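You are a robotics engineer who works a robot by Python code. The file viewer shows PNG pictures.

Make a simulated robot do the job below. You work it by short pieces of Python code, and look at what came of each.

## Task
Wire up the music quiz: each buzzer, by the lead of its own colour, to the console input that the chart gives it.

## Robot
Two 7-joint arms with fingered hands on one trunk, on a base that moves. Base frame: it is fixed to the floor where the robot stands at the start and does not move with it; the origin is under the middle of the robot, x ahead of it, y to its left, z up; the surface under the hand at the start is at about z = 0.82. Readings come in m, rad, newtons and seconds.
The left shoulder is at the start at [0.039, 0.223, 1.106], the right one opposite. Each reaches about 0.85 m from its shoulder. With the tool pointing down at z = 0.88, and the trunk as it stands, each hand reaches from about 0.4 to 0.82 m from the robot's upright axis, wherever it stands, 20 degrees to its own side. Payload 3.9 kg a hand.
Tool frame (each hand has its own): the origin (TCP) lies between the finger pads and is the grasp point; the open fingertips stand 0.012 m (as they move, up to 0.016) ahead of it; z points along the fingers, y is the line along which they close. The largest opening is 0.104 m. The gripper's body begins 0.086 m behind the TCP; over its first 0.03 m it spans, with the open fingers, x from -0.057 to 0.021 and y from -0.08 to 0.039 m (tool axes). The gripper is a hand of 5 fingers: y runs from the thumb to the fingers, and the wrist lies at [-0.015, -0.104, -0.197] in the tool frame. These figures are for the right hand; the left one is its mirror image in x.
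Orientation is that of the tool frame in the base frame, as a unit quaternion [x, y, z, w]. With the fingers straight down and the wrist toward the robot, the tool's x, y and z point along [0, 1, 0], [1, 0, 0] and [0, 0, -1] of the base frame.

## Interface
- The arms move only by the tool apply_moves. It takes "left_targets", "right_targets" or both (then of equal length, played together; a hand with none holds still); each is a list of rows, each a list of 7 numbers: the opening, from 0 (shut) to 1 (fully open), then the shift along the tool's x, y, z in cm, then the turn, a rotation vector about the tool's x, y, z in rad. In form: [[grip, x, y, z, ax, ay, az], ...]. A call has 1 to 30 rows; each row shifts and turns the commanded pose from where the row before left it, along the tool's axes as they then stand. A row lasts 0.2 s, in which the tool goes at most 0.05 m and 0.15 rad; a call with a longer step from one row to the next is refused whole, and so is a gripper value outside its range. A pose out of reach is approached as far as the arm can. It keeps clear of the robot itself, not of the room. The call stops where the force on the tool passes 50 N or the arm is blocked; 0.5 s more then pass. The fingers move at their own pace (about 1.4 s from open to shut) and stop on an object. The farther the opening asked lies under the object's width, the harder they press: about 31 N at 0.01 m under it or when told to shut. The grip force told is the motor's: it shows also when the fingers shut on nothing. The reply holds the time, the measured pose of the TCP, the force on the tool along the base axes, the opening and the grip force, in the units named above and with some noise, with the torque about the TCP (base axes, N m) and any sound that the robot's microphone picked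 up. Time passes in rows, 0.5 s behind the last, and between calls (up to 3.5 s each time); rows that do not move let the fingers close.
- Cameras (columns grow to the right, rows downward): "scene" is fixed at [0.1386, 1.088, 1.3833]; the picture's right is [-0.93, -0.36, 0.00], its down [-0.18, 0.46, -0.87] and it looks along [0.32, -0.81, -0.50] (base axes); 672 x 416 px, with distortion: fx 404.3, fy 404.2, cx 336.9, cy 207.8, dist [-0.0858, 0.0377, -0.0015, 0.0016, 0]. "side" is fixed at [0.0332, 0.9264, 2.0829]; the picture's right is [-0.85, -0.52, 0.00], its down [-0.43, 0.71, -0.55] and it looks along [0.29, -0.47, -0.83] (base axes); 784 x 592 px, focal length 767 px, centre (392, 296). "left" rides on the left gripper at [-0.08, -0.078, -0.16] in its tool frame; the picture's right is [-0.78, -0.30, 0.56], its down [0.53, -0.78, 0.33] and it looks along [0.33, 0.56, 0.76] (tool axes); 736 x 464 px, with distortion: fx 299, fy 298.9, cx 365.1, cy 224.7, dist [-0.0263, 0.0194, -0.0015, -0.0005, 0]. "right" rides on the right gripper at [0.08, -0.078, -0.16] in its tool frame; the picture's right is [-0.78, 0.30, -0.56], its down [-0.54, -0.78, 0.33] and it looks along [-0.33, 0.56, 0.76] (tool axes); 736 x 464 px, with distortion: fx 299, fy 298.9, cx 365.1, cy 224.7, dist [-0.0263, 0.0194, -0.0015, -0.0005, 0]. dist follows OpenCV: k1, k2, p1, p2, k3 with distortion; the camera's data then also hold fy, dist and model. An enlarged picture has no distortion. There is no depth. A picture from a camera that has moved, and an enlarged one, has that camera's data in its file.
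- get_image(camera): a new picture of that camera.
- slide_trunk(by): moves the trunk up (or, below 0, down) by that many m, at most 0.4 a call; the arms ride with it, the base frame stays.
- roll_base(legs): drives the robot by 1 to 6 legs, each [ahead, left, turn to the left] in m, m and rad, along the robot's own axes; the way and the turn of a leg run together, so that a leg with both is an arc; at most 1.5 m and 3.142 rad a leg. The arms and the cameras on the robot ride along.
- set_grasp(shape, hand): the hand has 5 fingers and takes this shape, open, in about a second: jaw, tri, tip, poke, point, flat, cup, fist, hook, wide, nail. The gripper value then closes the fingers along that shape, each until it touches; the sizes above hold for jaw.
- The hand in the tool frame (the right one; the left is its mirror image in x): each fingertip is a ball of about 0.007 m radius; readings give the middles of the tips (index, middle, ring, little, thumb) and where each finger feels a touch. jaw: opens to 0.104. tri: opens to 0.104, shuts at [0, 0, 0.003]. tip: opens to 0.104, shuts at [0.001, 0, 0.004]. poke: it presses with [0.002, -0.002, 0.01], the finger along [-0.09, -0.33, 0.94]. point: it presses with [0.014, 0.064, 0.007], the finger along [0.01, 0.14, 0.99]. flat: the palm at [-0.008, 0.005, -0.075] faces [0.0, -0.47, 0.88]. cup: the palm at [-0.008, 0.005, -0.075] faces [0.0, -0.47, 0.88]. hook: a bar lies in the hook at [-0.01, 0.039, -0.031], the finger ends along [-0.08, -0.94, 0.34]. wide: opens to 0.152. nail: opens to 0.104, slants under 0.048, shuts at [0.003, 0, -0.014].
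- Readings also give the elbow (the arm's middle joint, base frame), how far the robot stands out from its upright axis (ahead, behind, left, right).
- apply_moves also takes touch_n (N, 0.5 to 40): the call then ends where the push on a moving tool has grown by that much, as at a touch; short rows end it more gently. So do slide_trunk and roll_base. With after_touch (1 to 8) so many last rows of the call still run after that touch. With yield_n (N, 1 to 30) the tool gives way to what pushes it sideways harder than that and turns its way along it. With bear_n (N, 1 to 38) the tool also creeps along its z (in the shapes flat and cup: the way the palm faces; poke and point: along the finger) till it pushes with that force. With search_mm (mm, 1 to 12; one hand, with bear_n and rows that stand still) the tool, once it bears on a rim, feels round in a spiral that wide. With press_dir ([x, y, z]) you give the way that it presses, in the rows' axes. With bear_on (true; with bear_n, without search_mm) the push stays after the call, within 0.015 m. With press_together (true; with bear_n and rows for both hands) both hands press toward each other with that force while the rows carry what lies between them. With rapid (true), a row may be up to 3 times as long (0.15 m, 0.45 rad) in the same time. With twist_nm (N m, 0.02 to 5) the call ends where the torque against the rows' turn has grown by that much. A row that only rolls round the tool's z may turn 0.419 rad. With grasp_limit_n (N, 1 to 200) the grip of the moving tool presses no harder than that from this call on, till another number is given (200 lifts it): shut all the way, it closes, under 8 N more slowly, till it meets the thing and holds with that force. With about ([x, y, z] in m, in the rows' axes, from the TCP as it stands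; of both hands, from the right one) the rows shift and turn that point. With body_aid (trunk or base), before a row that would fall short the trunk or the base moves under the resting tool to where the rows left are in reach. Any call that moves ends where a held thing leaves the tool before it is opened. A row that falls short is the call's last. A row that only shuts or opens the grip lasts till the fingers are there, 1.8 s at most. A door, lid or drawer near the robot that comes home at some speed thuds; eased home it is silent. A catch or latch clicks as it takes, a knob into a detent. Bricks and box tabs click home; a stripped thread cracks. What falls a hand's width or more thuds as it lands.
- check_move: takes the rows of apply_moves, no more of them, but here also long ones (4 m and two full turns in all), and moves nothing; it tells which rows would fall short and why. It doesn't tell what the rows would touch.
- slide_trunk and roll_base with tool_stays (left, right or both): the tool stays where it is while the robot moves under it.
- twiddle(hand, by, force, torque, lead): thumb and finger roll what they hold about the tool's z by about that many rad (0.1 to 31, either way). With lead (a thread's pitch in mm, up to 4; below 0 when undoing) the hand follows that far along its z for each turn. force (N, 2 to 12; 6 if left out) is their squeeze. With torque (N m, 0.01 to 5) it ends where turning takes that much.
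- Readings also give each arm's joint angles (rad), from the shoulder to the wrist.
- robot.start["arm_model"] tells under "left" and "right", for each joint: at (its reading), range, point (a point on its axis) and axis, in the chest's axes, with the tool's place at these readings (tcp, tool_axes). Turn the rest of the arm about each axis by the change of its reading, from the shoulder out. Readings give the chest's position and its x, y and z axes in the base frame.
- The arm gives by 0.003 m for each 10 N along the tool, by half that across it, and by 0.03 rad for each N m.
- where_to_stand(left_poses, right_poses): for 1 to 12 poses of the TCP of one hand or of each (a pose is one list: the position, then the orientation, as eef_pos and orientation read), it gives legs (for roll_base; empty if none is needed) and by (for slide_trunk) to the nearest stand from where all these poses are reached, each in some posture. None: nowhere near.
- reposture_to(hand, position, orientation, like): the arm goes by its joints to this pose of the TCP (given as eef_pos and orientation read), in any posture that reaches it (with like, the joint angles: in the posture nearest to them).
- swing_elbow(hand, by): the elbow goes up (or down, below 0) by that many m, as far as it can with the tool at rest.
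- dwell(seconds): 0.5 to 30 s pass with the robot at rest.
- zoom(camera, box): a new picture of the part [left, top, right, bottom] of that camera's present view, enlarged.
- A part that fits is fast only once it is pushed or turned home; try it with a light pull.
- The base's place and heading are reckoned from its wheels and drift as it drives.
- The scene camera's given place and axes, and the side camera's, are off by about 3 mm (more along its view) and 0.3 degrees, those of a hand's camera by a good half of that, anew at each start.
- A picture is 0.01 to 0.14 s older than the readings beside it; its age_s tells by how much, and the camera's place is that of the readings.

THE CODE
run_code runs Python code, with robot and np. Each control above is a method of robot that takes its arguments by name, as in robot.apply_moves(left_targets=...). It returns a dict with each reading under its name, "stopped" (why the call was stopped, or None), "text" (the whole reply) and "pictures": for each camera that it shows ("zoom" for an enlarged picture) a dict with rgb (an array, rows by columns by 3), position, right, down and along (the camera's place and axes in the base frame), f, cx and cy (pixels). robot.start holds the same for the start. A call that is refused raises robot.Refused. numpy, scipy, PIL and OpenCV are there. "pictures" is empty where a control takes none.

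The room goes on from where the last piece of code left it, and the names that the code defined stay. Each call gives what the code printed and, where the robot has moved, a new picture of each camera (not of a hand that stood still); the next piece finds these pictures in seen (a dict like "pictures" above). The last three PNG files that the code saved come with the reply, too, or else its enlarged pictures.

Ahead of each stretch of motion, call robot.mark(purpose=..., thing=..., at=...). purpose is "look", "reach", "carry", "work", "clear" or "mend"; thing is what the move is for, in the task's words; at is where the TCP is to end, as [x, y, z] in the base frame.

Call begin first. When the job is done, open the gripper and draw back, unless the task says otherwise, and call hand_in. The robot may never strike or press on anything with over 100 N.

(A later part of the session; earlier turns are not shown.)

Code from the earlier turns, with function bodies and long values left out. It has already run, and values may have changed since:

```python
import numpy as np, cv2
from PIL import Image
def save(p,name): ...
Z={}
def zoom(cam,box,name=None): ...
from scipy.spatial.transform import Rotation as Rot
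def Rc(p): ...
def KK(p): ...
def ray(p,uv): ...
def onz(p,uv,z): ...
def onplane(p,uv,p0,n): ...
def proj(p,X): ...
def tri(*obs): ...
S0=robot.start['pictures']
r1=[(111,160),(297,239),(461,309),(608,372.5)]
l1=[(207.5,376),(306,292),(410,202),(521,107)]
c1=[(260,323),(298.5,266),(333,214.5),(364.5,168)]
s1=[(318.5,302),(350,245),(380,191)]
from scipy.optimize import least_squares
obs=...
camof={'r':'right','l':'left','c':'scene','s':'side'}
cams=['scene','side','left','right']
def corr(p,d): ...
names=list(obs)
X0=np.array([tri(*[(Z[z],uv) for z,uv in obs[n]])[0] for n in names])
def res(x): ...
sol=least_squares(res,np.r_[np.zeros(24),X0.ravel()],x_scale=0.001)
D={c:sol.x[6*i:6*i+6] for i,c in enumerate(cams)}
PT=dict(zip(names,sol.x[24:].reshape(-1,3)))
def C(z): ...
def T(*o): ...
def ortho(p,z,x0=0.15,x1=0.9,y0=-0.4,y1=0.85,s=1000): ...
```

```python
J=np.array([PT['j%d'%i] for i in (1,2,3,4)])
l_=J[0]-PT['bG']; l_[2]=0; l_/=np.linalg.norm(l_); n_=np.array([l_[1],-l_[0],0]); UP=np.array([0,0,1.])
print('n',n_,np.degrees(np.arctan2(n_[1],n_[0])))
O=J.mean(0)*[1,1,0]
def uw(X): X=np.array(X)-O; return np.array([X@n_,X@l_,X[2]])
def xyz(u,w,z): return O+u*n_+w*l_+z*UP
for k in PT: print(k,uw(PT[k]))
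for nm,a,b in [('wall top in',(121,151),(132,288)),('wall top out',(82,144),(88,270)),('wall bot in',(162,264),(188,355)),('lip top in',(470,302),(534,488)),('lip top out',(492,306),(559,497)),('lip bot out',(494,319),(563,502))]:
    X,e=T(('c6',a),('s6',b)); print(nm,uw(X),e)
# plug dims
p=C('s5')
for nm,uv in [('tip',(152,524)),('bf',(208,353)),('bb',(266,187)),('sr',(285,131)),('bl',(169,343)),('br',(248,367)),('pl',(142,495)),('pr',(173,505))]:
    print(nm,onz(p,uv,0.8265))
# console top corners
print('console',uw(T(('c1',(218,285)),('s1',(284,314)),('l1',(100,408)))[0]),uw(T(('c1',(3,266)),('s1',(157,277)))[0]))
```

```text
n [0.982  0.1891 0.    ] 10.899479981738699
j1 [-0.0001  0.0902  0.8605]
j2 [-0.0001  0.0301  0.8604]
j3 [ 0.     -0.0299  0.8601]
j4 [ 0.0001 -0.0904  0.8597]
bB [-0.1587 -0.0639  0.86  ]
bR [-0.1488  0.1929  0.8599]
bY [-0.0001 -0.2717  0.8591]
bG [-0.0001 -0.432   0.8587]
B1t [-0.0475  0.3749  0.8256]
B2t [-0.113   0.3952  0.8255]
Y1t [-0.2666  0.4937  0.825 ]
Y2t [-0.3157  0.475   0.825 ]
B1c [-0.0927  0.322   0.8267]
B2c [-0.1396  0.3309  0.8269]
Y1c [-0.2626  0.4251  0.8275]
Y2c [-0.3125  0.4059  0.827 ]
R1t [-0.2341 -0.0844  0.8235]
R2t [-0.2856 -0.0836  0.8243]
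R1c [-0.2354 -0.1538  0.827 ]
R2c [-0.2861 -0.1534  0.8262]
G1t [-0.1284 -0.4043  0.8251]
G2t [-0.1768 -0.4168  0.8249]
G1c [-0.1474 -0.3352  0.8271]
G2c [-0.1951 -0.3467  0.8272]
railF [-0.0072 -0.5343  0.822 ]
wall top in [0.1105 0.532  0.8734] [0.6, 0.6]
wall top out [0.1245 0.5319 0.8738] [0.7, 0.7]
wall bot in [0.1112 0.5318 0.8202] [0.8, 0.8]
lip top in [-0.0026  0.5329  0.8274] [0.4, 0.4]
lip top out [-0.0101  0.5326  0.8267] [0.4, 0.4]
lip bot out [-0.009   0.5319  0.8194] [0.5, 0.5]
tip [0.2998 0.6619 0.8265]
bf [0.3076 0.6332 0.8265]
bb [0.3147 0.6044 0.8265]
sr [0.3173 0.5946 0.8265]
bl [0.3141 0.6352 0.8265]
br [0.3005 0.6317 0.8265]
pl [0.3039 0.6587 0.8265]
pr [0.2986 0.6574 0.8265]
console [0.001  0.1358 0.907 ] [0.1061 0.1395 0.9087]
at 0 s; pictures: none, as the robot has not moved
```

```python
AM=robot.start['arm_model']
def fk(hand,q):
    m=AM[hand]; R=np.eye(3); t=np.zeros(3); pts=[];axs=[]
    for i in range(7):
        a=np.array(m['axis'][i]);a/=np.linalg.norm(a); p=np.array(m['point'][i])
        pts.append(R@p+t); axs.append(R@a)
        Ri=Rot.from_rotvec(a*(q[i]-m['at'][i])).as_matrix()
        t=R@(p-Ri@p)+t; R=R@Ri
    return R@np.array(m['tcp'])+t, R@np.array(m['tool_axes']).T, np.array(pts),np.array(axs)
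def chest(base=(0,0,0),cp=None,ca=None):
    cp=np.array(robot.start['chest position']) if cp is None else cp
    ca=np.array(robot.start['chest axes']).T if ca is None else ca
    Rz=Rot.from_euler('z',base[2]).as_matrix()
    return Rz@cp+np.array([base[0],base[1],0]),Rz@ca
def ik(hand,P,R,ch,q0=None,it=200):
    m=AM[hand]; lo,hi=np.array(m['range']).T; q=np.array(m['at'] if q0 is None else q0,float)
    Pc=ch[1].T@(P-ch[0]); Rcx=ch[1].T@R
    for k in range(it):
        p,r,pts,axs=fk(hand,q)
        e=np.r_[Pc-p,0.3*Rot.from_matrix(Rcx@r.T).as_rotvec()]
        Jm=np.vstack([np.cross(axs,p-pts).T,0.3*axs.T])
        Ji=Jm.T@np.linalg.inv(Jm@Jm.T+1e-4*np.eye(6))
        g=1/(q-lo+0.02)**2-1/(hi-q+0.02)**2
        dq=Ji@e+(np.eye(7)-Ji@Jm)@np.clip(0.01*g,-0.1,0.1)*(k<it*0.6)
        dq*=min(1,0.2/np.abs(dq).max())
        q=np.clip(q+dq,lo+0.01,hi-0.01)
        if k>it*0.6 and np.linalg.norm(e)<1e-4: break
    return q,np.linalg.norm(e),np.minimum(q-lo,hi-q),ch[1]@pts[3]+ch[0]
def Rdown(yh):
    y=np.array([np.cos(yh),np.sin(yh),0]); z=np.array([0,0,-1.]); return np.stack([np.cross(y,z),y,z],1)
def Rplug(hand,th):   # plug tip heading th
    return Rdown(th-np.pi/2 if hand=='right' else th+np.pi/2)
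A0=np.arctan2(n_[1],n_[0])
ch=chest()
print(ch[1]@fk('left',robot.start['left_joint angles'])[0]+ch[0])
for hand in ['right']:
  for x in (0.45,0.55,0.65,0.7):
    s=''
    for y in (-0.5,-0.4,-0.3,-0.2,-0.1,0,0.1,0.2,0.3):
        q,e,mg,el=ik(hand,np.array([x,y,0.86]),Rplug(hand,0),ch,it=80)
        s+=' | %.1f:%s'%(y,'  --  ' if e>0.002 else '%.2f/%d'%(mg.min(),mg.argmin()+1))
    print(x,s)
  print('pick, t=+Y')
  for x in (0.25,0.35,0.45,0.55,0.65,0.7):
    s=''
    for y in (-0.5,-0.4,-0.3,-0.2,-0.1,0,0.1,0.2,0.3,0.4):
        q,e,mg,el=ik(hand,np.array([x,y,0.83]),Rplug(hand,np.pi/2),ch,it=80)
        s+=' | %.1f:%s'%(y,'  --  ' if e>0.002 else '%.2f/%d'%(mg.min(),mg.argmin()+1))
    print(x,s)
```

```text
[0.4927 0.3567 1.1564]
0.45  | -0.5:0.31/6 | -0.4:0.26/6 | -0.3:0.30/6 | -0.2:0.33/6 | -0.1:0.34/6 | 0.0:0.26/6 | 0.1:  --   | 0.2:  --   | 0.3:  --  
0.55  | -0.5:0.42/6 | -0.4:0.36/6 | -0.3:0.34/6 | -0.2:0.33/6 | -0.1:0.29/6 | 0.0:0.15/6 | 0.1:  --   | 0.2:  --   | 0.3:  --  
0.65  | -0.5:0.42/4 | -0.4:0.44/6 | -0.3:0.37/6 | -0.2:0.31/6 | -0.1:  --   | 0.0:  --   | 0.1:  --   | 0.2:  --   | 0.3:  --  
0.7  | -0.5:  --   | -0.4:  --   | -0.3:  --   | -0.2:  --   | -0.1:  --   | 0.0:  --   | 0.1:  --   | 0.2:  --   | 0.3:  --  
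pick, t=+Y
0.25  | -0.5:0.19/7 | -0.4:  --   | -0.3:  --   | -0.2:  --   | -0.1:  --   | 0.0:0.04/4 | 0.1:0.07/2 | 0.2:  --   | 0.3:  --   | 0.4:  --  
0.35  | -0.5:0.19/7 | -0.4:0.21/4 | -0.3:0.02/4 | -0.2:  --   | -0.1:0.04/4 | 0.0:0.24/4 | 0.1:0.31/2 | 0.2:0.03/2 | 0.3:  --   | 0.4:  --  
0.45  | -0.5:0.15/7 | -0.4:0.50/4 | -0.3:0.34/4 | -0.2:0.29/4 | -0.1:0.36/4 | 0.0:0.53/4 | 0.1:0.40/2 | 0.2:0.11/2 | 0.3:  --   | 0.4:  --  
0.55  | -0.5:0.03/7 | -0.4:0.46/7 | -0.3:0.66/5 | -0.2:0.56/5 | -0.1:0.56/5 | 0.0:0.61/5 | 0.1:0.39/2 | 0.2:0.06/2 | 0.3:  --   | 0.4:  --  
0.65  | -0.5:  --   | -0.4:0.22/7 | -0.3:0.56/7 | -0.2:0.73/5 | -0.1:0.70/5 | 0.0:0.55/2 | 0.1:0.23/2 | 0.2:  --   | 0.3:  --   | 0.4:  --  
0.7  | -0.5:  --   | -0.4:  --   | -0.3:0.38/7 | -0.2:0.63/7 | -0.1:0.69/2 | 0.0:0.41/2 | 0.1:  --   | 0.2:  --   | 0.3:  --   | 0.4:  --
at 0 s; pictures: none, as the robot has not moved
```

```python
def vfk(hand,Q):
    m=AM[hand];N=len(Q);R=np.tile(np.eye(3),(N,1,1));t=np.zeros((N,3));pts=[];axs=[]
    for i in range(7):
        a=np.array(m['axis'][i]);a/=np.linalg.norm(a);p=np.array(m['point'][i])
        pts.append(R@p+t);axs.append(R@a)
        Ri=Rot.from_rotvec(np.outer(Q[:,i]-m['at'][i],a)).as_matrix()
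        t=np.einsum('nij,nj->ni',R,p-Ri@p)+t;R=R@Ri
    return R@np.array(m['tcp'])+t,R@np.array(m['tool_axes']).T,np.stack(pts,1),np.stack(axs,1)
def vik(hand,P,R,ch,it=90):
    m=AM[hand];lo,hi=np.array(m['range']).T;N=len(P);Q=np.tile(m['at'],(N,1)).astype(float)
    Pc=(P-ch[0])@ch[1];Rcx=ch[1].T@R
    for k in range(it):
        p,r,pts,axs=vfk(hand,Q)
        e=np.c_[Pc-p,0.3*Rot.from_matrix(Rcx@r.transpose(0,2,1)).as_rotvec()]
        Jm=np.concatenate([np.cross(axs,p[:,None]-pts),0.3*axs],2).transpose(0,2,1)
        Ji=Jm.transpose(0,2,1)@np.linalg.inv(Jm@Jm.transpose(0,2,1)+1e-4*np.eye(6))
        g=np.clip(0.01*(1/(Q-lo+0.02)**2-1/(hi-Q+0.02)**2),-0.1,0.1)*(k<it*0.75)
        dq=(Ji@e[...,None]+(np.eye(7)-Ji@Jm)@g[...,None])[...,0]
        dq*=np.minimum(1,0.2/np.abs(dq).max(1))[:,None]
        Q=np.clip(Q+dq,lo+0.01,hi-0.01)
    mg=np.minimum(Q-lo,hi-Q); mg[:,3]=np.minimum(Q[:,3]-0.45,hi[3]-Q[:,3])
    return Q,np.where(np.linalg.norm(e,axis=1)<0.002,mg.min(1),-0.3),pts[:,3]@ch[1].T+ch[0]
xs=np.arange(0.1,0.86,0.04);ys=np.arange(-0.8,0.45,0.04);hs=np.radians(np.arange(-130,131,13))
G=np.stack(np.meshgrid(xs,ys,hs,indexing='ij'),-1).reshape(-1,3)
import time;t0=time.time()
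Qm,Mg,El=vik('right',np.c_[G[:,:2],np.full(len(G),0.85)],np.array([Rdown(h) for h in G[:,2]]),chest())
print(time.time()-t0)
from scipy.interpolate import RegularGridInterpolator as RGI
Mi=RGI((xs,ys,hs),Mg.reshape(len(xs),len(ys),len(hs)),bounds_error=False,fill_value=-0.3)
Image.fromarray(ortho(corr(S0['side'],D['side']),0.22,x0=-0.5,x1=0.6,y0=-0.5,y1=1.0,s=700)).save('o_base.png')
p=zoom('scene',[400,250,672,416])
Image.fromarray(p['rgb']).save('b.png')
```

```text
23.91107439994812
at 0 s; pictures: o_base.png, b.png
```

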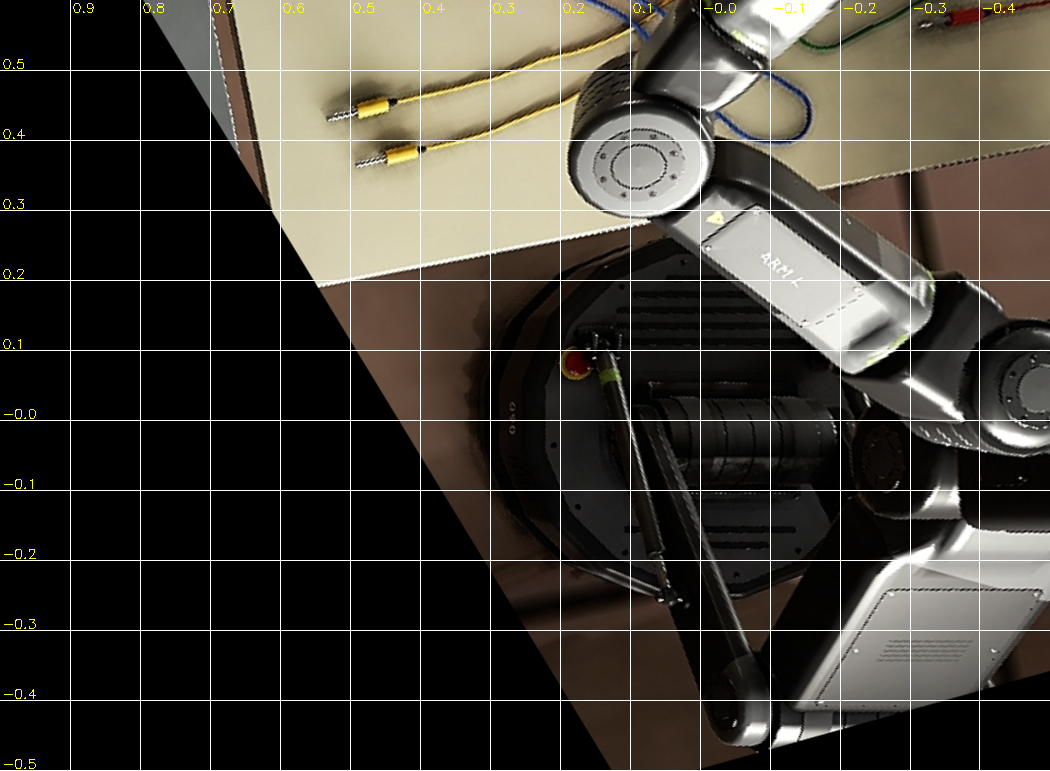

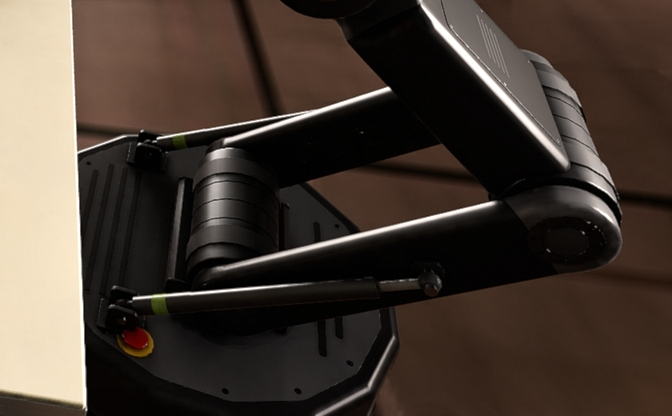

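```python
def hd(k): v=PT[k+'t']-PT[k+'c']; return np.arctan2(v[1],v[0])
def pc(k): v=PT[k+'t']-PT[k+'c']; v/=np.linalg.norm(v); return PT[k+'t']-0.045*v
def marg(hand,P,yh,B):
    dx=P[0]-B[:,0];dy=P[1]-B[:,1];c=np.cos(B[:,2]);s=np.sin(B[:,2])
    x=c*dx+s*dy;y=-s*dx+c*dy;h=(yh-B[:,2]+np.pi)%(2*np.pi)-np.pi
    if hand=='left': y=-y;h=-h
    return Mi(np.c_[x,y,h])
def pick(hand,k): return [(hand,pc(k),hd(k)+(-np.pi/2 if hand=='right' else np.pi/2))]
def ins(hand,w): return [(hand,xyz(u,w,0.86),A0+(-np.pi/2 if hand=='right' else np.pi/2)) for u in(-0.015,-0.07)]
def buz(hand,u,w): return [(hand,xyz(u,w,0.86),A0+(np.pi/2 if hand=='right' else -np.pi/2))]
UB=np.array([(u,w,h) for u in (-0.72,-0.69,-0.66,-0.63,-0.60) for w in np.arange(-0.7,0.71,0.05) for h in np.radians(np.arange(-50,61,10))])
BB=np.array([np.r_[xyz(u,w,0)[:2],h] for u,w,h in UB])
def best(name,tasks,top=5,mask=None):
    M=np.array([marg(h,P,yh,BB) for h,P,yh in tasks]); m=M.min(0)
    if mask is not None: m=np.where(mask,m,-1)
    print(name)
    for i in np.argsort(-m)[:top]: print('   u %.2f w %.2f h %d: %.2f'%(UB[i,0],UB[i,1],round(np.degrees(UB[i,2])),m[i]),np.round(M[:,i],2))
print(uw([0,0,0]),{k:round(np.degrees(hd(k))) for k in ['B1','B2','Y1','Y2','R1','R2','G1','G2']})
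bl=buz('left',-0.104,-0.059)+buz('left',-0.094,0.19)+buz('left',0.055,0.23)+buz('left',0.055,0.39)
best('buzzers left',bl)
blue=pick('right','B1')+pick('right','B2')+ins('right',0.09)+ins('right',0.23)
best('blue',blue)
best('blue+buz',blue+bl)
red=pick('right','R1')+pick('right','R2')+ins('right',-0.03)+ins('right',0.39)
best('red',red)
red2=pick('right','R1')+pick('right','R2')+ins('right',-0.03)+ins('right',0.23)
best('red2',red2)
best('yellow',pick('right','Y1')+pick('right','Y2')+ins('right',-0.09)+ins('right',-0.272))
best('green',pick('left','G1')+pick('left','G2')+ins('left',0.03)+ins('left',-0.432))
```

```text
[-0.6863 -0.099   0.    ] {'B1': 60, 'B2': 78, 'Y1': 104, 'Y2': 104, 'R1': 100, 'R2': 100, 'G1': -64, 'G2': -64}
buzzers left
   u -0.60 w 0.60 h -50: -0.30 [-0.3 -0.  -0.3 -0.3]
   u -0.60 w 0.65 h 20: -0.30 [-0.3 -0.3 -0.3 -0.3]
   u -0.60 w 0.65 h 30: -0.30 [-0.3 -0.3 -0.3 -0.3]
   u -0.60 w 0.65 h 40: -0.30 [-0.3 -0.3 -0.3 -0.3]
   u -0.60 w 0.65 h 50: -0.30 [-0.3 -0.3 -0.3 -0.3]
blue
   u -0.60 w 0.65 h 10: 0.37 [0.55 0.39 0.39 0.49 0.41 0.37]
   u -0.63 w 0.55 h 10: 0.36 [0.54 0.5  0.43 0.42 0.38 0.36]
   u -0.60 w 0.60 h 10: 0.35 [0.52 0.37 0.44 0.43 0.39 0.35]
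   u -0.60 w 0.55 h 0: 0.35 [0.57 0.54 0.38 0.44 0.35 0.38]
   u -0.63 w 0.50 h 10: 0.35 [0.52 0.52 0.42 0.39 0.36 0.35]
blue+buz
   u -0.60 w 0.65 h 40: -0.30 [ 0.27  0.06  0.58  0.61  0.29  0.35 -0.3  -0.3  -0.3  -0.3 ]
   u -0.60 w 0.65 h 50: -0.30 [ 0.2  -0.16 -0.3  -0.3   0.53  0.49 -0.3  -0.3  -0.3  -0.3 ]
   u -0.60 w 0.65 h 60: -0.30 [ 0.17 -0.3  -0.3  -0.3  -0.3  -0.3  -0.3  -0.3  -0.3  -0.3 ]
   u -0.60 w 0.70 h -40: -0.30 [-0.01  0.37 -0.3  -0.3  -0.3  -0.3  -0.3  -0.3  -0.3  -0.3 ]
   u -0.60 w 0.70 h -30: -0.30 [ 0.38  0.61 -0.3  -0.3  -0.3  -0.29 -0.3  -0.3  -0.3  -0.3 ]
red
   u -0.60 w 0.35 h 20: 0.05 [0.18 0.1  0.35 0.29 0.05 0.18]
   u -0.60 w 0.30 h 30: -0.03 [ 0.16 -0.03  0.25  0.15  0.08  0.18]
   u -0.66 w 0.35 h 30: -0.04 [ 0.09 -0.03  0.35  0.27 -0.04  0.19]
   u -0.63 w 0.35 h 30: -0.08 [ 0.02 -0.08  0.31  0.22  0.1   0.22]
   u -0.60 w 0.35 h 30: -0.11 [-0.02 -0.11  0.26  0.17  0.19  0.25]
red2
   u -0.60 w 0.35 h 10: 0.27 [0.3  0.29 0.39 0.36 0.27 0.31]
   u -0.63 w 0.35 h 10: 0.21 [0.29 0.3  0.41 0.38 0.21 0.3 ]
   u -0.63 w 0.30 h 20: 0.20 [0.28 0.2  0.35 0.31 0.23 0.28]
   u -0.69 w 0.30 h 30: 0.19 [0.34 0.19 0.36 0.3  0.21 0.26]
   u -0.60 w 0.30 h 10: 0.18 [0.31 0.18 0.37 0.34 0.18 0.27]
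yellow
   u -0.69 w 0.25 h 30: 0.30 [0.46 0.42 0.36 0.3  0.3  0.46]
   u -0.69 w 0.20 h 30: 0.29 [0.33 0.31 0.34 0.29 0.39 0.39]
   u -0.63 w 0.30 h 20: 0.29 [0.34 0.29 0.38 0.32 0.36 0.49]
   u -0.66 w 0.30 h 30: 0.28 [0.47 0.36 0.36 0.28 0.37 0.51]
   u -0.63 w 0.25 h 50: 0.27 [0.39 0.3  0.27 0.39 0.64 0.52]
green
   u -0.69 w -0.50 h -10: 0.21 [0.39 0.23 0.28 0.47 0.21 0.26]
   u -0.66 w -0.50 h 0: 0.21 [0.42 0.26 0.34 0.46 0.21 0.27]
   u -0.60 w -0.50 h 10: 0.21 [0.36 0.21 0.49 0.44 0.21 0.28]
   u -0.66 w -0.45 h -10: 0.19 [0.34 0.19 0.43 0.35 0.19 0.25]
   u -0.63 w -0.35 h -20: 0.17 [0.28 0.19 0.24 0.25 0.17 0.21]
at 0 s; pictures: none, as the robot has not moved
```

```python
GL=G*[1,-1,-1]
QmL,MgL,ElL=vik('left',np.c_[GL[:,:2],np.full(len(G),0.85)],np.array([Rdown(h) for h in GL[:,2]]),chest())
MiL=RGI((xs,ys,hs),MgL.reshape(len(xs),len(ys),len(hs)),bounds_error=False,fill_value=-0.3)
for nm,MM in (('right',Mi),('left(mirrored)',MiL)):
  print(nm,np.round(np.degrees(hs)).astype(int))
  for x,y in [(0.5,-0.4),(0.58,-0.4),(0.5,-0.2),(0.58,-0.2),(0.66,-0.2),(0.74,-0.2),(0.58,0),(0.66,0),(0.74,0),(0.58,0.16)]:
    print((x,y),np.round([MM([x,y,h])[0] for h in hs],2))
```

```text
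right [-130 -117 -104  -91  -78  -65  -52  -39  -26  -13    0   13   26   39   52   65   78   91  104  117  130]
(0.5, -0.4) [ 0.19  0.24  0.3   0.33  0.37  0.43  0.52  0.54  0.57  0.61  0.5   0.12 -0.3  -0.3  -0.3  -0.3  -0.3  -0.3  -0.3  -0.3  -0.3 ]
(0.58, -0.4) [ 0.17  0.27  0.33  0.39  0.45  0.53  0.63  0.61  0.64  0.72  0.39 -0.3  -0.3  -0.3  -0.3  -0.3  -0.3  -0.3  -0.3  -0.3  -0.3 ]
(0.5, -0.2) [ 0.2   0.25  0.3   0.33  0.36  0.39  0.43  0.48  0.49  0.46  0.46  0.49  0.51  0.14 -0.3  -0.3  -0.3  -0.3  -0.3  -0.3  -0.3 ]
(0.58, -0.2) [ 0.07  0.16  0.25  0.33  0.38  0.43  0.49  0.57  0.63  0.61  0.65  0.67  0.34 -0.3  -0.3  -0.3  -0.3  -0.3  -0.3  -0.3  -0.3 ]
(0.66, -0.2) [-0.3  -0.3  -0.3  -0.02  0.31  0.49  0.58  0.68  0.7   0.71  0.77  0.44  0.03 -0.3  -0.3  -0.3  -0.3  -0.3  -0.3  -0.3  -0.3 ]
(0.74, -0.2) [-0.3  -0.3  -0.3  -0.3  -0.3  -0.3  -0.3   0.09  0.24  0.31  0.31  0.01 -0.3  -0.3  -0.3  -0.3  -0.3  -0.3  -0.3  -0.3  -0.3 ]
(0.58, 0) [-0.3  -0.3  -0.3  -0.02  0.16  0.25  0.34  0.42  0.5   0.59  0.66  0.69  0.75  0.42 -0.3  -0.3  -0.3  -0.3  -0.3  -0.3  -0.3 ]
(0.66, 0) [-0.3  -0.3  -0.3  -0.3  -0.3  -0.3   0.01  0.27  0.38  0.46  0.53  0.59  0.42  0.01 -0.3  -0.3  -0.3  -0.3  -0.3  -0.3  -0.3 ]
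(0.74, 0) [-0.3  -0.3  -0.3  -0.3  -0.3  -0.3  -0.3  -0.3  -0.3  -0.3  -0.3  -0.32 -0.3  -0.3  -0.3  -0.3  -0.3  -0.3  -0.3  -0.3  -0.3 ]
(0.58, 0.16) [-0.3  -0.3  -0.3  -0.3  -0.3  -0.3  -0.3  -0.3  -0.3   0.08  0.17  0.25  0.3   0.33  0.07 -0.3  -0.3  -0.3  -0.3  -0.3  -0.3 ]
left(mirrored) [-130 -117 -104  -91  -78  -65  -52  -39  -26  -13    0   13   26   39   52   65   78   91  104  117  130]
(0.5, -0.4) [0.13 0.16 0.19 0.22 0.28 0.35 0.42 0.55 0.59 0.61 0.65 0.72 0.81 0.92 0.84 0.69 0.55 0.43 0.34 0.23 0.11]
(0.58, -0.4) [ 0.05  0.12  0.2   0.3   0.37  0.41  0.48  0.59  0.72  0.85  0.95  0.99  0.91  0.79  0.64  0.46  0.24 -0.1  -0.3  -0.3  -0.3 ]
(0.5, -0.2) [-0.3   0.04  0.16  0.28  0.33  0.35  0.37  0.4   0.44  0.46  0.46  0.49  0.53  0.6   0.69  0.79  0.76  0.65  0.55  0.47  0.39]
(0.58, -0.2) [ 0.02  0.09  0.17  0.26  0.32  0.37  0.41  0.45  0.5   0.6   0.72  0.82  0.87  0.92  0.88  0.8   0.68  0.57  0.42  0.22 -0.03]
(0.66, -0.2) [-0.3  -0.3  -0.3  -0.02  0.31  0.38  0.43  0.5   0.59  0.7   0.81  0.85  0.78  0.67  0.52  0.32  0.01 -0.3  -0.3  -0.3  -0.3 ]
(0.74, -0.2) [-0.3  -0.3  -0.3  -0.3  -0.3  -0.3  -0.3   0.08  0.24  0.31  0.31  0.25  0.09 -0.3  -0.3  -0.3  -0.3  -0.3  -0.3  -0.3  -0.3 ]
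(0.58, 0) [-0.3  -0.3  -0.3  -0.03  0.15  0.26  0.35  0.41  0.46  0.52  0.61  0.72  0.75  0.77  0.77  0.74  0.69  0.54  0.34  0.05 -0.3 ]
(0.66, 0) [-0.3  -0.3  -0.3  -0.3  -0.3  -0.3  -0.01  0.28  0.38  0.46  0.52  0.57  0.59  0.55  0.43  0.24 -0.13 -0.3  -0.3  -0.3  -0.3 ]
(0.74, 0) [-0.3  -0.3  -0.3  -0.3  -0.3  -0.3  -0.3  -0.3  -0.3  -0.3  -0.3  -0.32 -0.3  -0.3  -0.3  -0.3  -0.3  -0.3  -0.3  -0.3  -0.3 ]
(0.58, 0.16) [-0.3  -0.3  -0.3  -0.3  -0.3  -0.3  -0.3  -0.3  -0.3   0.08  0.17  0.24  0.3   0.33  0.33  0.31  0.25 -0.09 -0.3  -0.3  -0.3 ]
at 0 s; pictures: none, as the robot has not moved
```

```python
def marg(hand,P,yh,B):
    dx=P[0]-B[:,0];dy=P[1]-B[:,1];c=np.cos(B[:,2]);s=np.sin(B[:,2])
    x=c*dx+s*dy;y=-s*dx+c*dy;h=(yh-B[:,2]+np.pi)%(2*np.pi)-np.pi
    if hand=='left': return MiL(np.c_[x,-y,-h])
    return Mi(np.c_[x,y,h])
def buzR(u,w): return [('right',xyz(u-0.08,w,0.86),A0-np.pi/2)]
mask=(UB[:,1]<=0.401)
br=buzR(-0.104,-0.059)+buzR(-0.094,0.19)+buzR(0.055,0.235)+buzR(0.055,0.38)
blue=pick('right','B1')+pick('right','B2')+ins('right',0.09)+ins('right',0.38)
red=pick('right','R1')+pick('right','R2')+ins('right',-0.03)+ins('right',0.235)
yel=pick('right','Y1')+pick('right','Y2')+ins('right',-0.09)+ins('right',-0.272)
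best('buz+blue',br+blue,8,mask)
best('red+yel',red+yel,8,mask)
best('all',br+blue+red+yel,4,mask)
best('green',pick('left','G1')+pick('left','G2')+ins('left',0.03)+ins('left',-0.432),8,UB[:,1]>=-0.401)
p=zoom('side',[60,440,300,592],'s7')
p=zoom('left',[150,320,400,464],'l4')
```

```text
buz+blue
   u -0.60 w 0.40 h 20: 0.19 [0.19 0.28 0.31 0.22 0.44 0.43 0.33 0.28 0.21 0.27]
   u -0.60 w 0.35 h 30: 0.18 [0.21 0.24 0.28 0.22 0.4  0.4  0.25 0.18 0.21 0.26]
   u -0.66 w 0.40 h 30: 0.17 [0.28 0.18 0.29 0.19 0.43 0.44 0.32 0.26 0.17 0.25]
   u -0.63 w 0.40 h 30: 0.16 [0.33 0.16 0.28 0.24 0.41 0.38 0.29 0.21 0.23 0.27]
   u -0.60 w 0.40 h 30: 0.15 [0.33 0.15 0.27 0.26 0.39 0.3  0.25 0.16 0.25 0.28]
   u -0.63 w 0.35 h 30: 0.13 [0.18 0.24 0.28 0.18 0.42 0.44 0.28 0.22 0.13 0.23]
   u -0.63 w 0.30 h 40: 0.12 [0.23 0.19 0.23 0.18 0.38 0.4  0.19 0.12 0.17 0.21]
   u -0.66 w 0.35 h 40: 0.11 [0.39 0.11 0.24 0.2  0.38 0.4  0.23 0.13 0.2  0.22]
red+yel
   u -0.63 w 0.30 h 20: 0.20 [0.28 0.2  0.35 0.31 0.22 0.28 0.34 0.29 0.38 0.32 0.36 0.49]
   u -0.66 w 0.30 h 30: 0.16 [0.27 0.16 0.33 0.26 0.24 0.27 0.47 0.36 0.36 0.28 0.37 0.51]
   u -0.63 w 0.30 h 30: 0.15 [0.18 0.15 0.29 0.21 0.26 0.28 0.42 0.31 0.32 0.23 0.49 0.49]
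   u -0.63 w 0.35 h 20: 0.13 [0.22 0.13 0.37 0.32 0.28 0.3  0.41 0.28 0.41 0.35 0.15 0.51]
   u -0.60 w 0.30 h 20: 0.12 [0.23 0.12 0.33 0.28 0.26 0.3  0.29 0.22 0.35 0.29 0.49 0.46]
   u -0.69 w 0.25 h 40: 0.11 [0.23 0.11 0.28 0.18 0.21 0.23 0.5  0.45 0.3  0.2  0.44 0.48]
   u -0.66 w 0.30 h 20: 0.10 [0.33 0.25 0.37 0.33 0.1  0.26 0.39 0.34 0.41 0.35 0.1  0.48]
   u -0.60 w 0.35 h 20: 0.10 [0.18 0.1  0.35 0.29 0.29 0.31 0.34 0.23 0.38 0.31 0.39 0.54]
all
   u -0.60 w 0.35 h 20: 0.09 [0.12 0.32 0.3  0.12 0.44 0.48 0.32 0.29 0.09 0.2  0.18 0.1  0.35 0.29 0.29 0.31 0.34 0.23 0.38 0.31 0.39 0.54]
   u -0.60 w 0.30 h 30: -0.03 [ 0.06  0.3   0.27  0.14  0.41  0.45  0.26  0.22  0.13  0.19  0.16 -0.03  0.25  0.15  0.27  0.29  0.37  0.27  0.27  0.18  0.51  0.49]
   u -0.66 w 0.35 h 30: -0.03 [ 0.17  0.24  0.28  0.05  0.43  0.47  0.31  0.26  0.01  0.2   0.09 -0.03  0.35  0.27  0.28  0.28  0.37  0.22  0.39  0.31  0.08  0.5 ]
   u -0.63 w 0.35 h 30: -0.08 [ 0.18  0.24  0.28  0.18  0.42  0.44  0.28  0.22  0.13  0.23  0.02 -0.08  0.31  0.22  0.28  0.28  0.31  0.18  0.35  0.27  0.39  0.57]
green
   u -0.66 w -0.40 h -20: 0.12 [0.26 0.15 0.32 0.36 0.12 0.13]
   u -0.63 w -0.40 h -10: 0.09 [0.31 0.2  0.25 0.21 0.09 0.17]
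   u -0.60 w -0.40 h -10: 0.08 [0.23 0.11 0.23 0.21 0.16 0.08]
   u -0.63 w -0.35 h -20: 0.06 [0.27 0.19 0.22 0.28 0.11 0.06]
   u -0.60 w -0.40 h 0: 0.06 [0.36 0.26 0.26 0.19 0.06 0.14]
   u -0.60 w -0.35 h -10: 0.05 [0.33 0.25 0.16 0.11 0.07 0.05]
   u -0.69 w -0.40 h -20: 0.05 [0.33 0.23 0.33 0.33 0.05 0.16]
   u -0.66 w -0.35 h -20: 0.03 [0.33 0.26 0.23 0.23 0.03 0.14]
at 0 s; pictures: 025_zoom.png, 026_zoom.png
```

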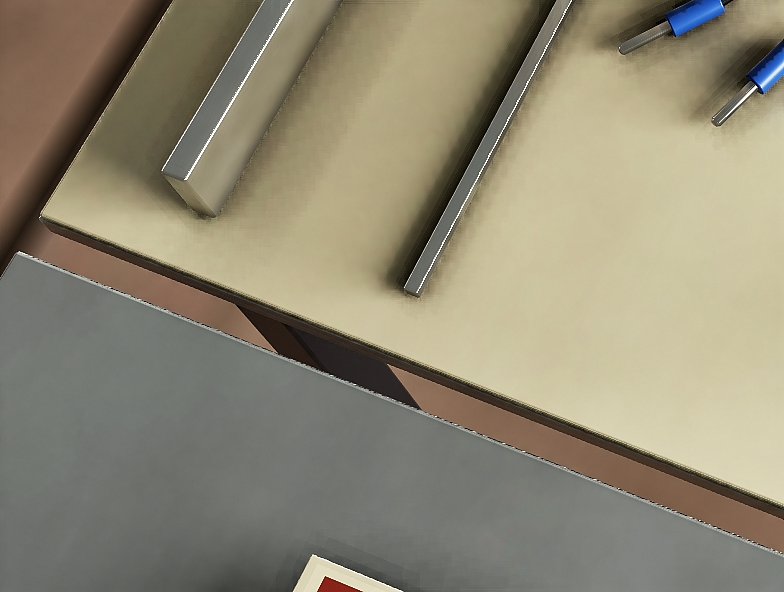

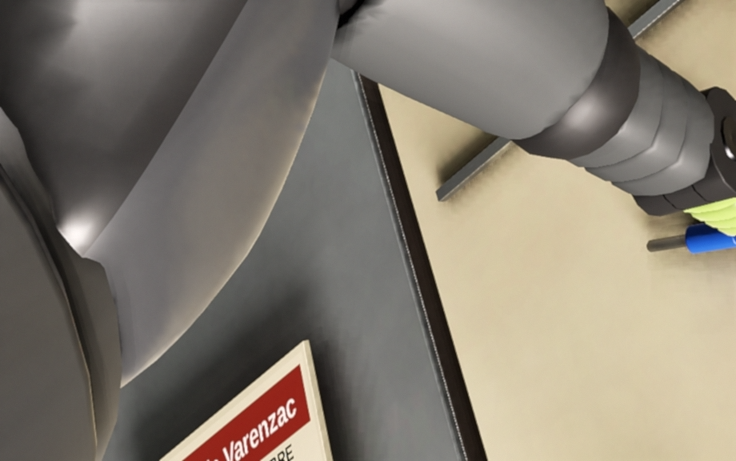

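```python
sd=corr(S0['side'],D['side']); sc=corr(S0['scene'],D['scene'])
print('corner BL',uw(onz(C('s7'),(40,217),0.82)),'FR',uw(onz(C('s3'),(690,87),0.82)),'BR',uw(onz(C('s4'),(276,46),0.82)),'front edge',uw(onz(sd,(419,590),0.82)))
print('cam',uw(sd['position']),uw(sc['position']))
for uv in [(237,305),(290,327),(388,365)]:
    print([np.round(uw(onz(C('s7'),uv,z)),3) for z in (0.72,0.68,0.64,0.6,0.55,0.5)])
X,e=T(('s7',(313,555)),('l4',(305,342)));print('sign',uw(X),e)
print('grey corner',uw(onz(C('s7'),(18,253),0.82)),uw(onz(sc,(65,365),0.82)),uw(onz(sc,(352,415),0.82)))
for uv in [(259,8),(128,181),(180,285),(279,142)]: print('board',uw(onplane(sd,uv,xyz(0.15,0,0),n_)))
print('dome', uw(onplane(C('c5'),(330,82),xyz(-0.094,0.19,0),l_)))
```

```text
corner BL [0.197  0.5633 0.82  ] FR [-0.4206 -0.557   0.82  ] BR [ 0.1983 -0.5573  0.82  ] front edge [-0.4193  0.5306  0.82  ]
cam [-0.479   0.8055  2.0831] [-0.3432  0.9416  1.384 ]
[array([0.12 , 0.549, 0.72 ]), array([0.137, 0.542, 0.68 ]), array([0.155, 0.534, 0.64 ]), array([0.173, 0.527, 0.6  ]), array([0.194, 0.517, 0.55 ]), array([0.216, 0.508, 0.5  ])]
[array([0.086, 0.55 , 0.72 ]), array([0.103, 0.542, 0.68 ]), array([0.119, 0.535, 0.64 ]), array([0.136, 0.527, 0.6  ]), array([0.156, 0.518, 0.55 ]), array([0.177, 0.509, 0.5  ])]
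[array([0.025, 0.55 , 0.72 ]), array([0.04 , 0.542, 0.68 ]), array([0.055, 0.535, 0.64 ]), array([0.069, 0.527, 0.6  ]), array([0.088, 0.518, 0.55 ]), array([0.106, 0.508, 0.5  ])]
sign [-0.0314  0.6654  0.842 ] [0.0, 0.0]
grey corner [0.1968 0.5839 0.82  ] [0.1964 0.5888 0.82  ] [-0.3006  0.5808  0.82  ]
board [ 0.15   -0.2063  1.2352]
board [0.15   0.2299 1.2392]
board [0.15   0.2137 0.9461]
board [ 0.15   -0.1956  0.9166]
dome [-0.0959  0.19    0.931 ]
at 0 s; pictures: none, as the robot has not moved
```

```python
def quat(R): return Rot.from_matrix(R).as_quat()
def pose(P,R): return [float(v) for v in np.r_[P,quat(R)]]
def lean(R,a): return R@Rot.from_rotvec([0,a,0]).as_matrix()
RI=Rplug('right',A0)
print(lean(RI,np.radians(25)))
for x in (0.72,0.76,0.8):
    r=robot.where_to_stand(right_poses=[pose([x,-0.25,0.86],Rplug('right',0))]); print(x,r['text'])
def tp(tasks): return [pose(np.r_[P[:2],0.85],Rdown(h)) for _,P,h in tasks]
for nm,t in (('blue',blue),('red',red),('yel',yel)):
    print(nm,robot.where_to_stand(right_poses=tp(t))['text'])
print(robot.check_move(right_targets=[[1,0,30,30,0,0,0]])['text'])
```

```text
[[ 0.89    0.1891  0.415 ]
 [ 0.1714 -0.982   0.0799]
 [ 0.4226  0.     -0.9063]]
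0.72 legs: [[0.075, 0.0, 0.0], [0.0, 0.0, 0.262]]
by: -0.1
0.76 legs: [[0.15, 0.0, 0.0], [0.0, 0.0, 0.262]]
by: 0.0
0.8 legs: [[0.225, -0.075, 0.0], [0.0, 0.0, 0.262]]
by: 0.0
blue legs: [[0.0, 0.375, 0.0], [0.0, 0.0, 1.047]]
by: 0.0
red legs: [[0.0, 0.375, 0.0], [0.0, 0.0, 0.524]]
by: -0.1
yel legs: [[0.0, 0.225, 0.0], [0.0, 0.0, 0.524]]
by: -0.1
right hand would fall short: row 1 (row 1: the arm is stretched; short by 0.07 m and 0.0 rad; the last pose is in reach with the trunk moved by -0.15 m; with body_aid the robot looks for a place from which the rows are in reach)
right fingertips at the last pose, as now bent (base frame): [[0.855, -0.021, 0.882], [0.856, -0.038, 0.881], [0.856, -0.055, 0.885], [0.854, -0.07, 0.904], [0.738, -0.027, 0.883]]
at 0 s; pictures: scene, side
```

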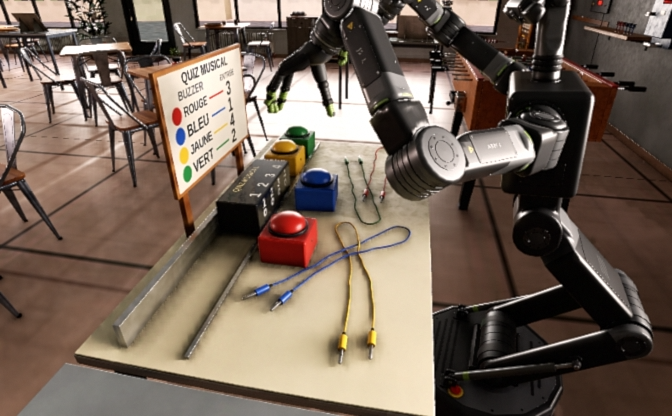

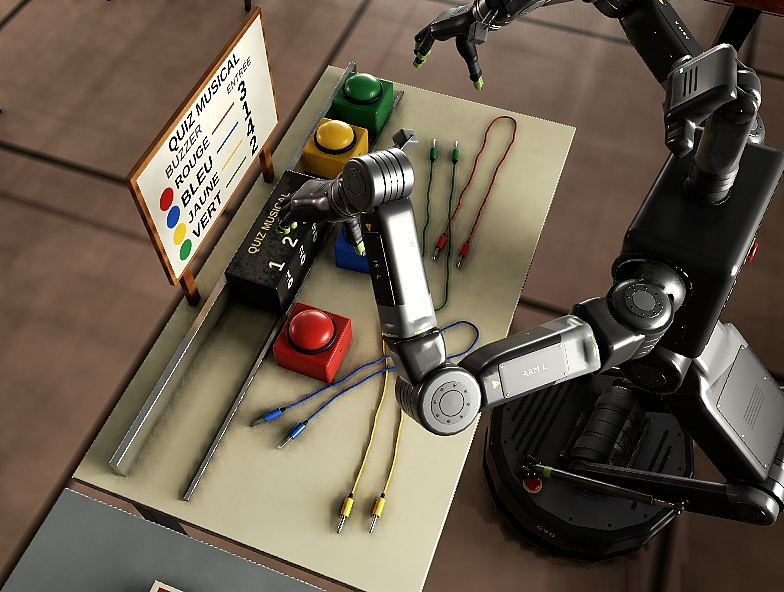

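```python
import re
for d in (22,23,24,25,26,27,28,29,30,31,32,34,36):
    t=robot.check_move(right_targets=[[1,-20,d,33,0,0,0]])['text'].split('\n')[0]
    print(d,t[:170])
```

```text
22 every row is in reach
23 every row is in reach
24 every row is in reach
25 every row is in reach
26 every row is in reach
27 every row is in reach
28 right hand would fall short: row 1 (row 1: joint 7 at its end (1 is at the shoulder); short by 0.008 m and 0.0 rad; the last pose is in reach with the trunk moved by -0.1
29 right hand would fall short: row 1 (row 1: joint 7 at its end (1 is at the shoulder); short by 0.023 m and 0.0 rad; the last pose is in reach with the trunk moved by -0.0
30 right hand would fall short: row 1 (row 1: joint 7 at its end (1 is at the shoulder); short by 0.037 m and 0.0 rad; the last pose is in reach with the trunk moved by -0.1
31 right hand would fall short: row 1 (row 1: joint 7 at its end (1 is at the shoulder); short by 0.053 m and 0.0 rad; the last pose is in reach with the trunk moved by -0.1
32 right hand would fall short: row 1 (row 1: joint 7 at its end (1 is at the shoulder); short by 0.067 m and 0.0 rad; the last pose is in reach with the trunk moved by -0.1
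34 right hand would fall short: row 1 (row 1: joint 7 at its end (1 is at the shoulder); short by 0.097 m and 0.0 rad; the last pose is in reach with the trunk moved by -0.2
36 right hand would fall short: row 1 (row 1: joint 7 at its end (1 is at the shoulder); short by 0.121 m and 0.0 rad; no clear posture reaches the last pose from here; it d
at 0 s; pictures: scene, side
```

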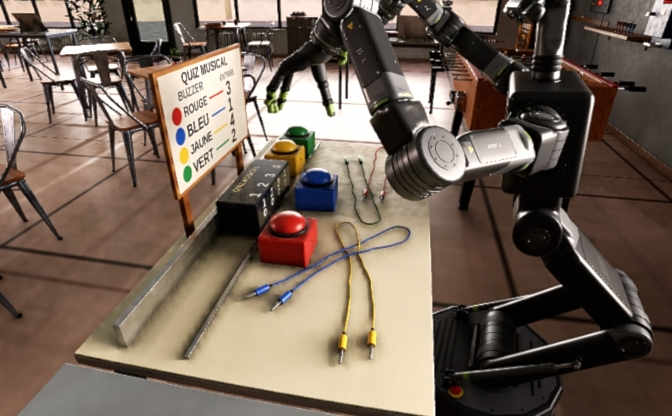

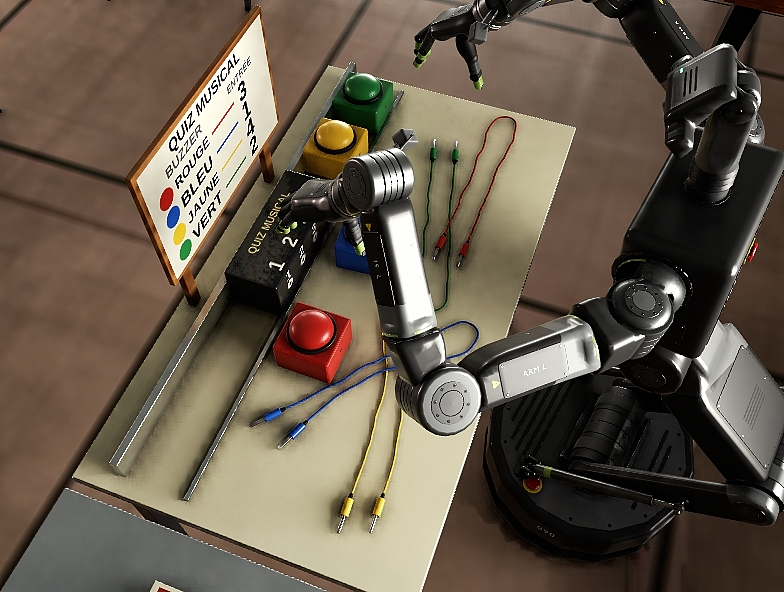

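```python
def chestB(u,w,h,dz=0):
    cp=np.array(robot.start['chest position'])+[-0.42*dz,0,dz]; ca=Rot.from_euler('y',-1.4*dz).as_matrix()@np.array(robot.start['chest axes']).T
    return chest(np.r_[xyz(u,w,0)[:2],np.radians(h)],cp,ca)
W1,W2=0.232,0.375
RB=lean(RI,np.radians(22))
L=[('gR',xyz(-0.094,0.19,0.873),RB),('pR',xyz(0.05,W1,0.873),RB),('gB',xyz(-0.104,-0.059,0.873),RB),('pB',xyz(0.05,W2,0.873),RB)]
for k in ('B1','B2','R1','R2','Y1','Y2'): L.append((k,pc(k),Rplug('right',hd(k))))
for w in (W2,W1,0.09,-0.03,-0.09,-0.272): L.append(('i%.2f'%w,xyz(-0.015,w,0.86),RI))
L.append(('pre.09',xyz(-0.07,0.09,0.9),RI));L.append(('preW2',xyz(-0.07,W2,0.9),RI))
for st in [(-0.65,0.33,30,0),(-0.65,0.33,38,0),(-0.66,0.33,25,-0.08),(-0.66,0.33,30,-0.08)]:
    Q,m,el=vik('right',np.array([a[1] for a in L]),np.array([a[2] for a in L]),chestB(*st),it=200)
    print(st)
    for a,q,mm,e in zip(L,Q,m,el): print('  ',a[0],np.round(q,2),round(mm,2),np.round(uw(e),2))
```

```text
(-0.65, 0.33, 30, 0)
   gR [ 2.01  0.7  -2.2   1.91 -1.84  1.74  0.05] 0.27 [-0.24  0.03  1.18]
   pR [ 1.82  0.46 -2.06  1.18 -1.9   1.64 -0.38] 0.37 [-0.22  0.11  1.14]
   gB [ 1.23  1.53 -1.3   2.04 -2.35  1.71 -0.59] 0.3 [-0.4  -0.17  1.1 ]
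   pB [ 1.7  -0.01 -2.    0.61 -1.86  1.69 -0.51] 0.16 [-0.24  0.26  1.11]
   B1 [ 1.81  0.42 -2.03  1.61 -1.96  1.57 -0.86] 0.44 [-0.21  0.12  1.14]
   B2 [ 1.82  0.48 -2.02  1.88 -2.11  1.54 -0.92] 0.47 [-0.22  0.1   1.14]
   R1 [ 0.83  2.18 -1.51  2.09 -2.19  0.21 -2.23] 0.39 [-0.55 -0.17  1.23]
   R2 [ 0.94  2.3  -1.67  2.19 -2.25  0.17 -2.27] 0.27 [-0.6  -0.16  1.24]
   Y1 [ 1.86  0.19 -2.03  2.09 -2.15  1.51 -0.86] 0.43 [-0.22  0.2   1.16]
   Y2 [ 1.91  0.1  -2.07  2.23 -2.1   1.55 -0.64] 0.29 [-0.23  0.22  1.17]
   i0.38 [ 1.69 -0.03 -1.97  0.52 -1.64  1.88 -0.75] 0.07 [-0.24  0.27  1.1 ]
   i0.23 [ 1.87  0.42 -2.15  1.14 -1.56  1.74 -0.61] 0.26 [-0.22  0.12  1.16]
   i0.09 [ 1.91  0.79 -2.13  1.35 -1.75  1.71 -0.72] 0.29 [-0.24  0.    1.15]
   i-0.03 [ 1.86  1.06 -2.02  1.35 -1.94  1.69 -0.95] 0.32 [-0.29 -0.07  1.13]
   i-0.09 [ 1.79  1.16 -1.91  1.3  -2.04  1.66 -1.09] 0.35 [-0.31 -0.1   1.12]
   i-0.27 [ 1.58  1.25 -1.63  0.81 -2.14  1.4  -1.58] 0.36 [-0.33 -0.12  1.09]
   pre.09 [ 2.04  0.91 -2.12  1.64 -1.72  1.84 -0.6 ] 0.17 [-0.27 -0.04  1.17]
   preW2 [ 1.9   0.09 -2.11  1.   -1.37  1.87 -0.47] 0.14 [-0.23  0.23  1.17]
(-0.65, 0.33, 38, 0)
   gR [ 1.98  0.94 -2.14  2.03 -1.91  1.85  0.08] 0.16 [-0.22  0.01  1.16]
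   pR [ 1.87  0.69 -2.1   1.36 -1.91  1.67 -0.3 ] 0.33 [-0.19  0.1   1.15]
   gB [ 0.46  1.88 -0.78  2.12 -2.2   1.44 -0.38] 0.39 [-0.39 -0.14  1.19]
   pB [ 1.79  0.25 -2.1   0.92 -1.76  1.7  -0.34] 0.31 [-0.2   0.24  1.14]
   B1 [ 1.84  0.62 -2.06  1.75 -1.98  1.61 -0.78] 0.4 [-0.19  0.12  1.14]
   B2 [ 1.83  0.67 -2.04  2.01 -2.13  1.59 -0.86] 0.42 [-0.19  0.1   1.14]
   R1 [ 0.92  2.34 -1.73  2.09 -2.21  0.11 -2.24] 0.23 [-0.54 -0.14  1.25]
   R2 [ 0.99  2.46 -1.86  2.18 -2.24  0.06 -2.32] 0.1 [-0.58 -0.13  1.26]
   Y1 [ 1.88  0.31 -2.07  2.19 -2.14  1.55 -0.75] 0.32 [-0.2   0.22  1.16]
   Y2 [ 1.94  0.19 -2.12  2.32 -2.08  1.58 -0.52] 0.2 [-0.21  0.25  1.18]
   i0.38 [ 1.79  0.24 -2.1   0.87 -1.48  1.83 -0.55] 0.17 [-0.2   0.24  1.14]
   i0.23 [ 1.91  0.66 -2.15  1.33 -1.59  1.77 -0.52] 0.24 [-0.19  0.1   1.16]
   i0.09 [ 1.91  1.05 -2.07  1.5  -1.84  1.79 -0.69] 0.22 [-0.23 -0.02  1.14]
   i-0.03 [ 1.78  1.32 -1.86  1.48 -2.05  1.77 -0.95] 0.24 [-0.28 -0.08  1.11]
   i-0.09 [ 1.64  1.42 -1.69  1.41 -2.13  1.72 -1.1 ] 0.28 [-0.31 -0.1   1.1 ]
   i-0.27 [ 1.28  1.49 -1.32  0.93 -2.17  1.41 -1.57] 0.48 [-0.33 -0.12  1.09]
   pre.09 [ 1.99  1.18 -2.01  1.77 -1.82  1.96 -0.59] 0.05 [-0.26 -0.05  1.14]
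   preW2 [ 1.96  0.31 -2.15  1.21 -1.34  1.85 -0.35] 0.16 [-0.2   0.22  1.19]
(-0.66, 0.33, 25, -0.08)
   gR [ 2.34  0.61 -2.19  1.94 -1.66  1.77 -0.04] 0.23 [-0.26  0.02  1.16]
   pR [ 2.13  0.36 -2.12  1.22 -1.75  1.69 -0.44] 0.32 [-0.22  0.11  1.12]
   gB [ 1.72  1.46 -1.41  2.07 -2.24  1.9  -0.74] 0.11 [-0.4  -0.17  1.02]
   pB [ 1.98 -0.07 -2.01  0.67 -1.76  1.78 -0.56] 0.22 [-0.24  0.25  1.08]
   B1 [ 2.14  0.33 -2.04  1.66 -1.78  1.59 -0.91] 0.41 [-0.22  0.12  1.12]
   B2 [ 2.15  0.4  -1.99  1.93 -1.9   1.55 -0.98] 0.46 [-0.23  0.09  1.13]
   R1 [ 1.27  2.24 -1.35  2.14 -1.6   0.61 -2.84] 0.16 [-0.63 -0.17  1.12]
   R2 [ 1.42  2.39 -1.47  2.24 -1.56  0.65 -2.98] 0.02 [-0.68 -0.15  1.1 ]
   Y1 [ 2.2   0.13 -1.9   2.13 -1.9   1.5  -0.92] 0.38 [-0.24  0.18  1.15]
   Y2 [ 2.26  0.06 -1.89  2.27 -1.83  1.52 -0.73] 0.24 [-0.25  0.2   1.17]
   i0.38 [ 1.95 -0.1  -1.96  0.58 -1.57  1.99 -0.77] 0.02 [-0.24  0.26  1.07]
   i0.23 [ 2.14  0.34 -2.14  1.17 -1.47  1.84 -0.66] 0.17 [-0.22  0.11  1.12]
   i0.09 [ 2.19  0.71 -2.13  1.38 -1.66  1.82 -0.79] 0.18 [-0.25 -0.    1.11]
   i-0.03 [ 2.17  0.98 -2.06  1.39 -1.87  1.81 -1.02] 0.2 [-0.29 -0.08  1.09]
   i-0.09 [ 2.15  1.08 -2.01  1.33 -1.96  1.78 -1.16] 0.23 [-0.31 -0.1   1.08]
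   i-0.27 [ 1.96  1.19 -1.73  0.86 -2.17  1.55 -1.66] 0.41 [-0.33 -0.12  1.04]
   pre.09 [ 2.32  0.81 -2.11  1.63 -1.61  1.94 -0.68] 0.06 [-0.28 -0.04  1.13]
   preW2 [ 2.16  0.   -2.07  0.98 -1.29  1.98 -0.53] 0.03 [-0.24  0.22  1.13]
(-0.66, 0.33, 30, -0.08)
   gR [ 2.33  0.76 -2.16  2.02 -1.7   1.86 -0.01] 0.15 [-0.24  0.01  1.14]
   pR [ 2.17  0.51 -2.15  1.34 -1.76  1.71 -0.39] 0.3 [-0.21  0.1   1.12]
   gB [ 0.93  1.65 -0.66  2.12 -2.19  1.83 -0.71] 0.18 [-0.41 -0.17  1.04]
   pB [ 2.04  0.09 -2.09  0.87 -1.67  1.77 -0.44] 0.24 [-0.21  0.24  1.1 ]
   B1 [ 2.16  0.46 -2.07  1.75 -1.78  1.62 -0.86] 0.39 [-0.21  0.12  1.13]
   B2 [ 2.17  0.52 -2.02  2.01 -1.9   1.58 -0.94] 0.43 [-0.21  0.1   1.13]
   R1 [ 1.4   2.36 -1.47  2.14 -1.56  0.65 -2.94] 0.06 [-0.63 -0.15  1.11]
   R2 [ 1.65  2.53 -1.55  2.23 -1.56  0.81 -2.99] -0.3 [-0.69 -0.13  1.06]
   Y1 [ 2.22  0.21 -1.94  2.2  -1.89  1.51 -0.86] 0.31 [-0.22  0.19  1.15]
   Y2 [ 2.29  0.12 -1.92  2.33 -1.81  1.53 -0.66] 0.18 [-0.24  0.22  1.17]
   i0.38 [ 2.03  0.08 -2.06  0.81 -1.44  1.95 -0.65] 0.06 [-0.21  0.24  1.09]
   i0.23 [ 2.17  0.49 -2.14  1.29 -1.49  1.86 -0.6 ] 0.15 [-0.21  0.1   1.12]
   i0.09 [ 2.2   0.87 -2.1   1.48 -1.72  1.88 -0.76] 0.13 [-0.24 -0.02  1.1 ]
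   i-0.03 [ 2.15  1.15 -1.98  1.47 -1.96  1.88 -1.03] 0.12 [-0.29 -0.08  1.07]
   i-0.09 [ 2.1   1.25 -1.88  1.4  -2.06  1.85 -1.18] 0.16 [-0.31 -0.11  1.05]
   i-0.27 [ 1.9   1.34 -1.61  0.93 -2.24  1.59 -1.68] 0.42 [-0.33 -0.12  1.03]
   pre.09 [ 2.36  0.96 -2.12  1.71 -1.65  2.   -0.66] 0.01 [-0.27 -0.04  1.12]
   preW2 [ 2.21  0.14 -2.11  1.13 -1.25  1.95 -0.46] 0.05 [-0.22  0.22  1.15]
at 0 s; pictures: none, as the robot has not moved
```

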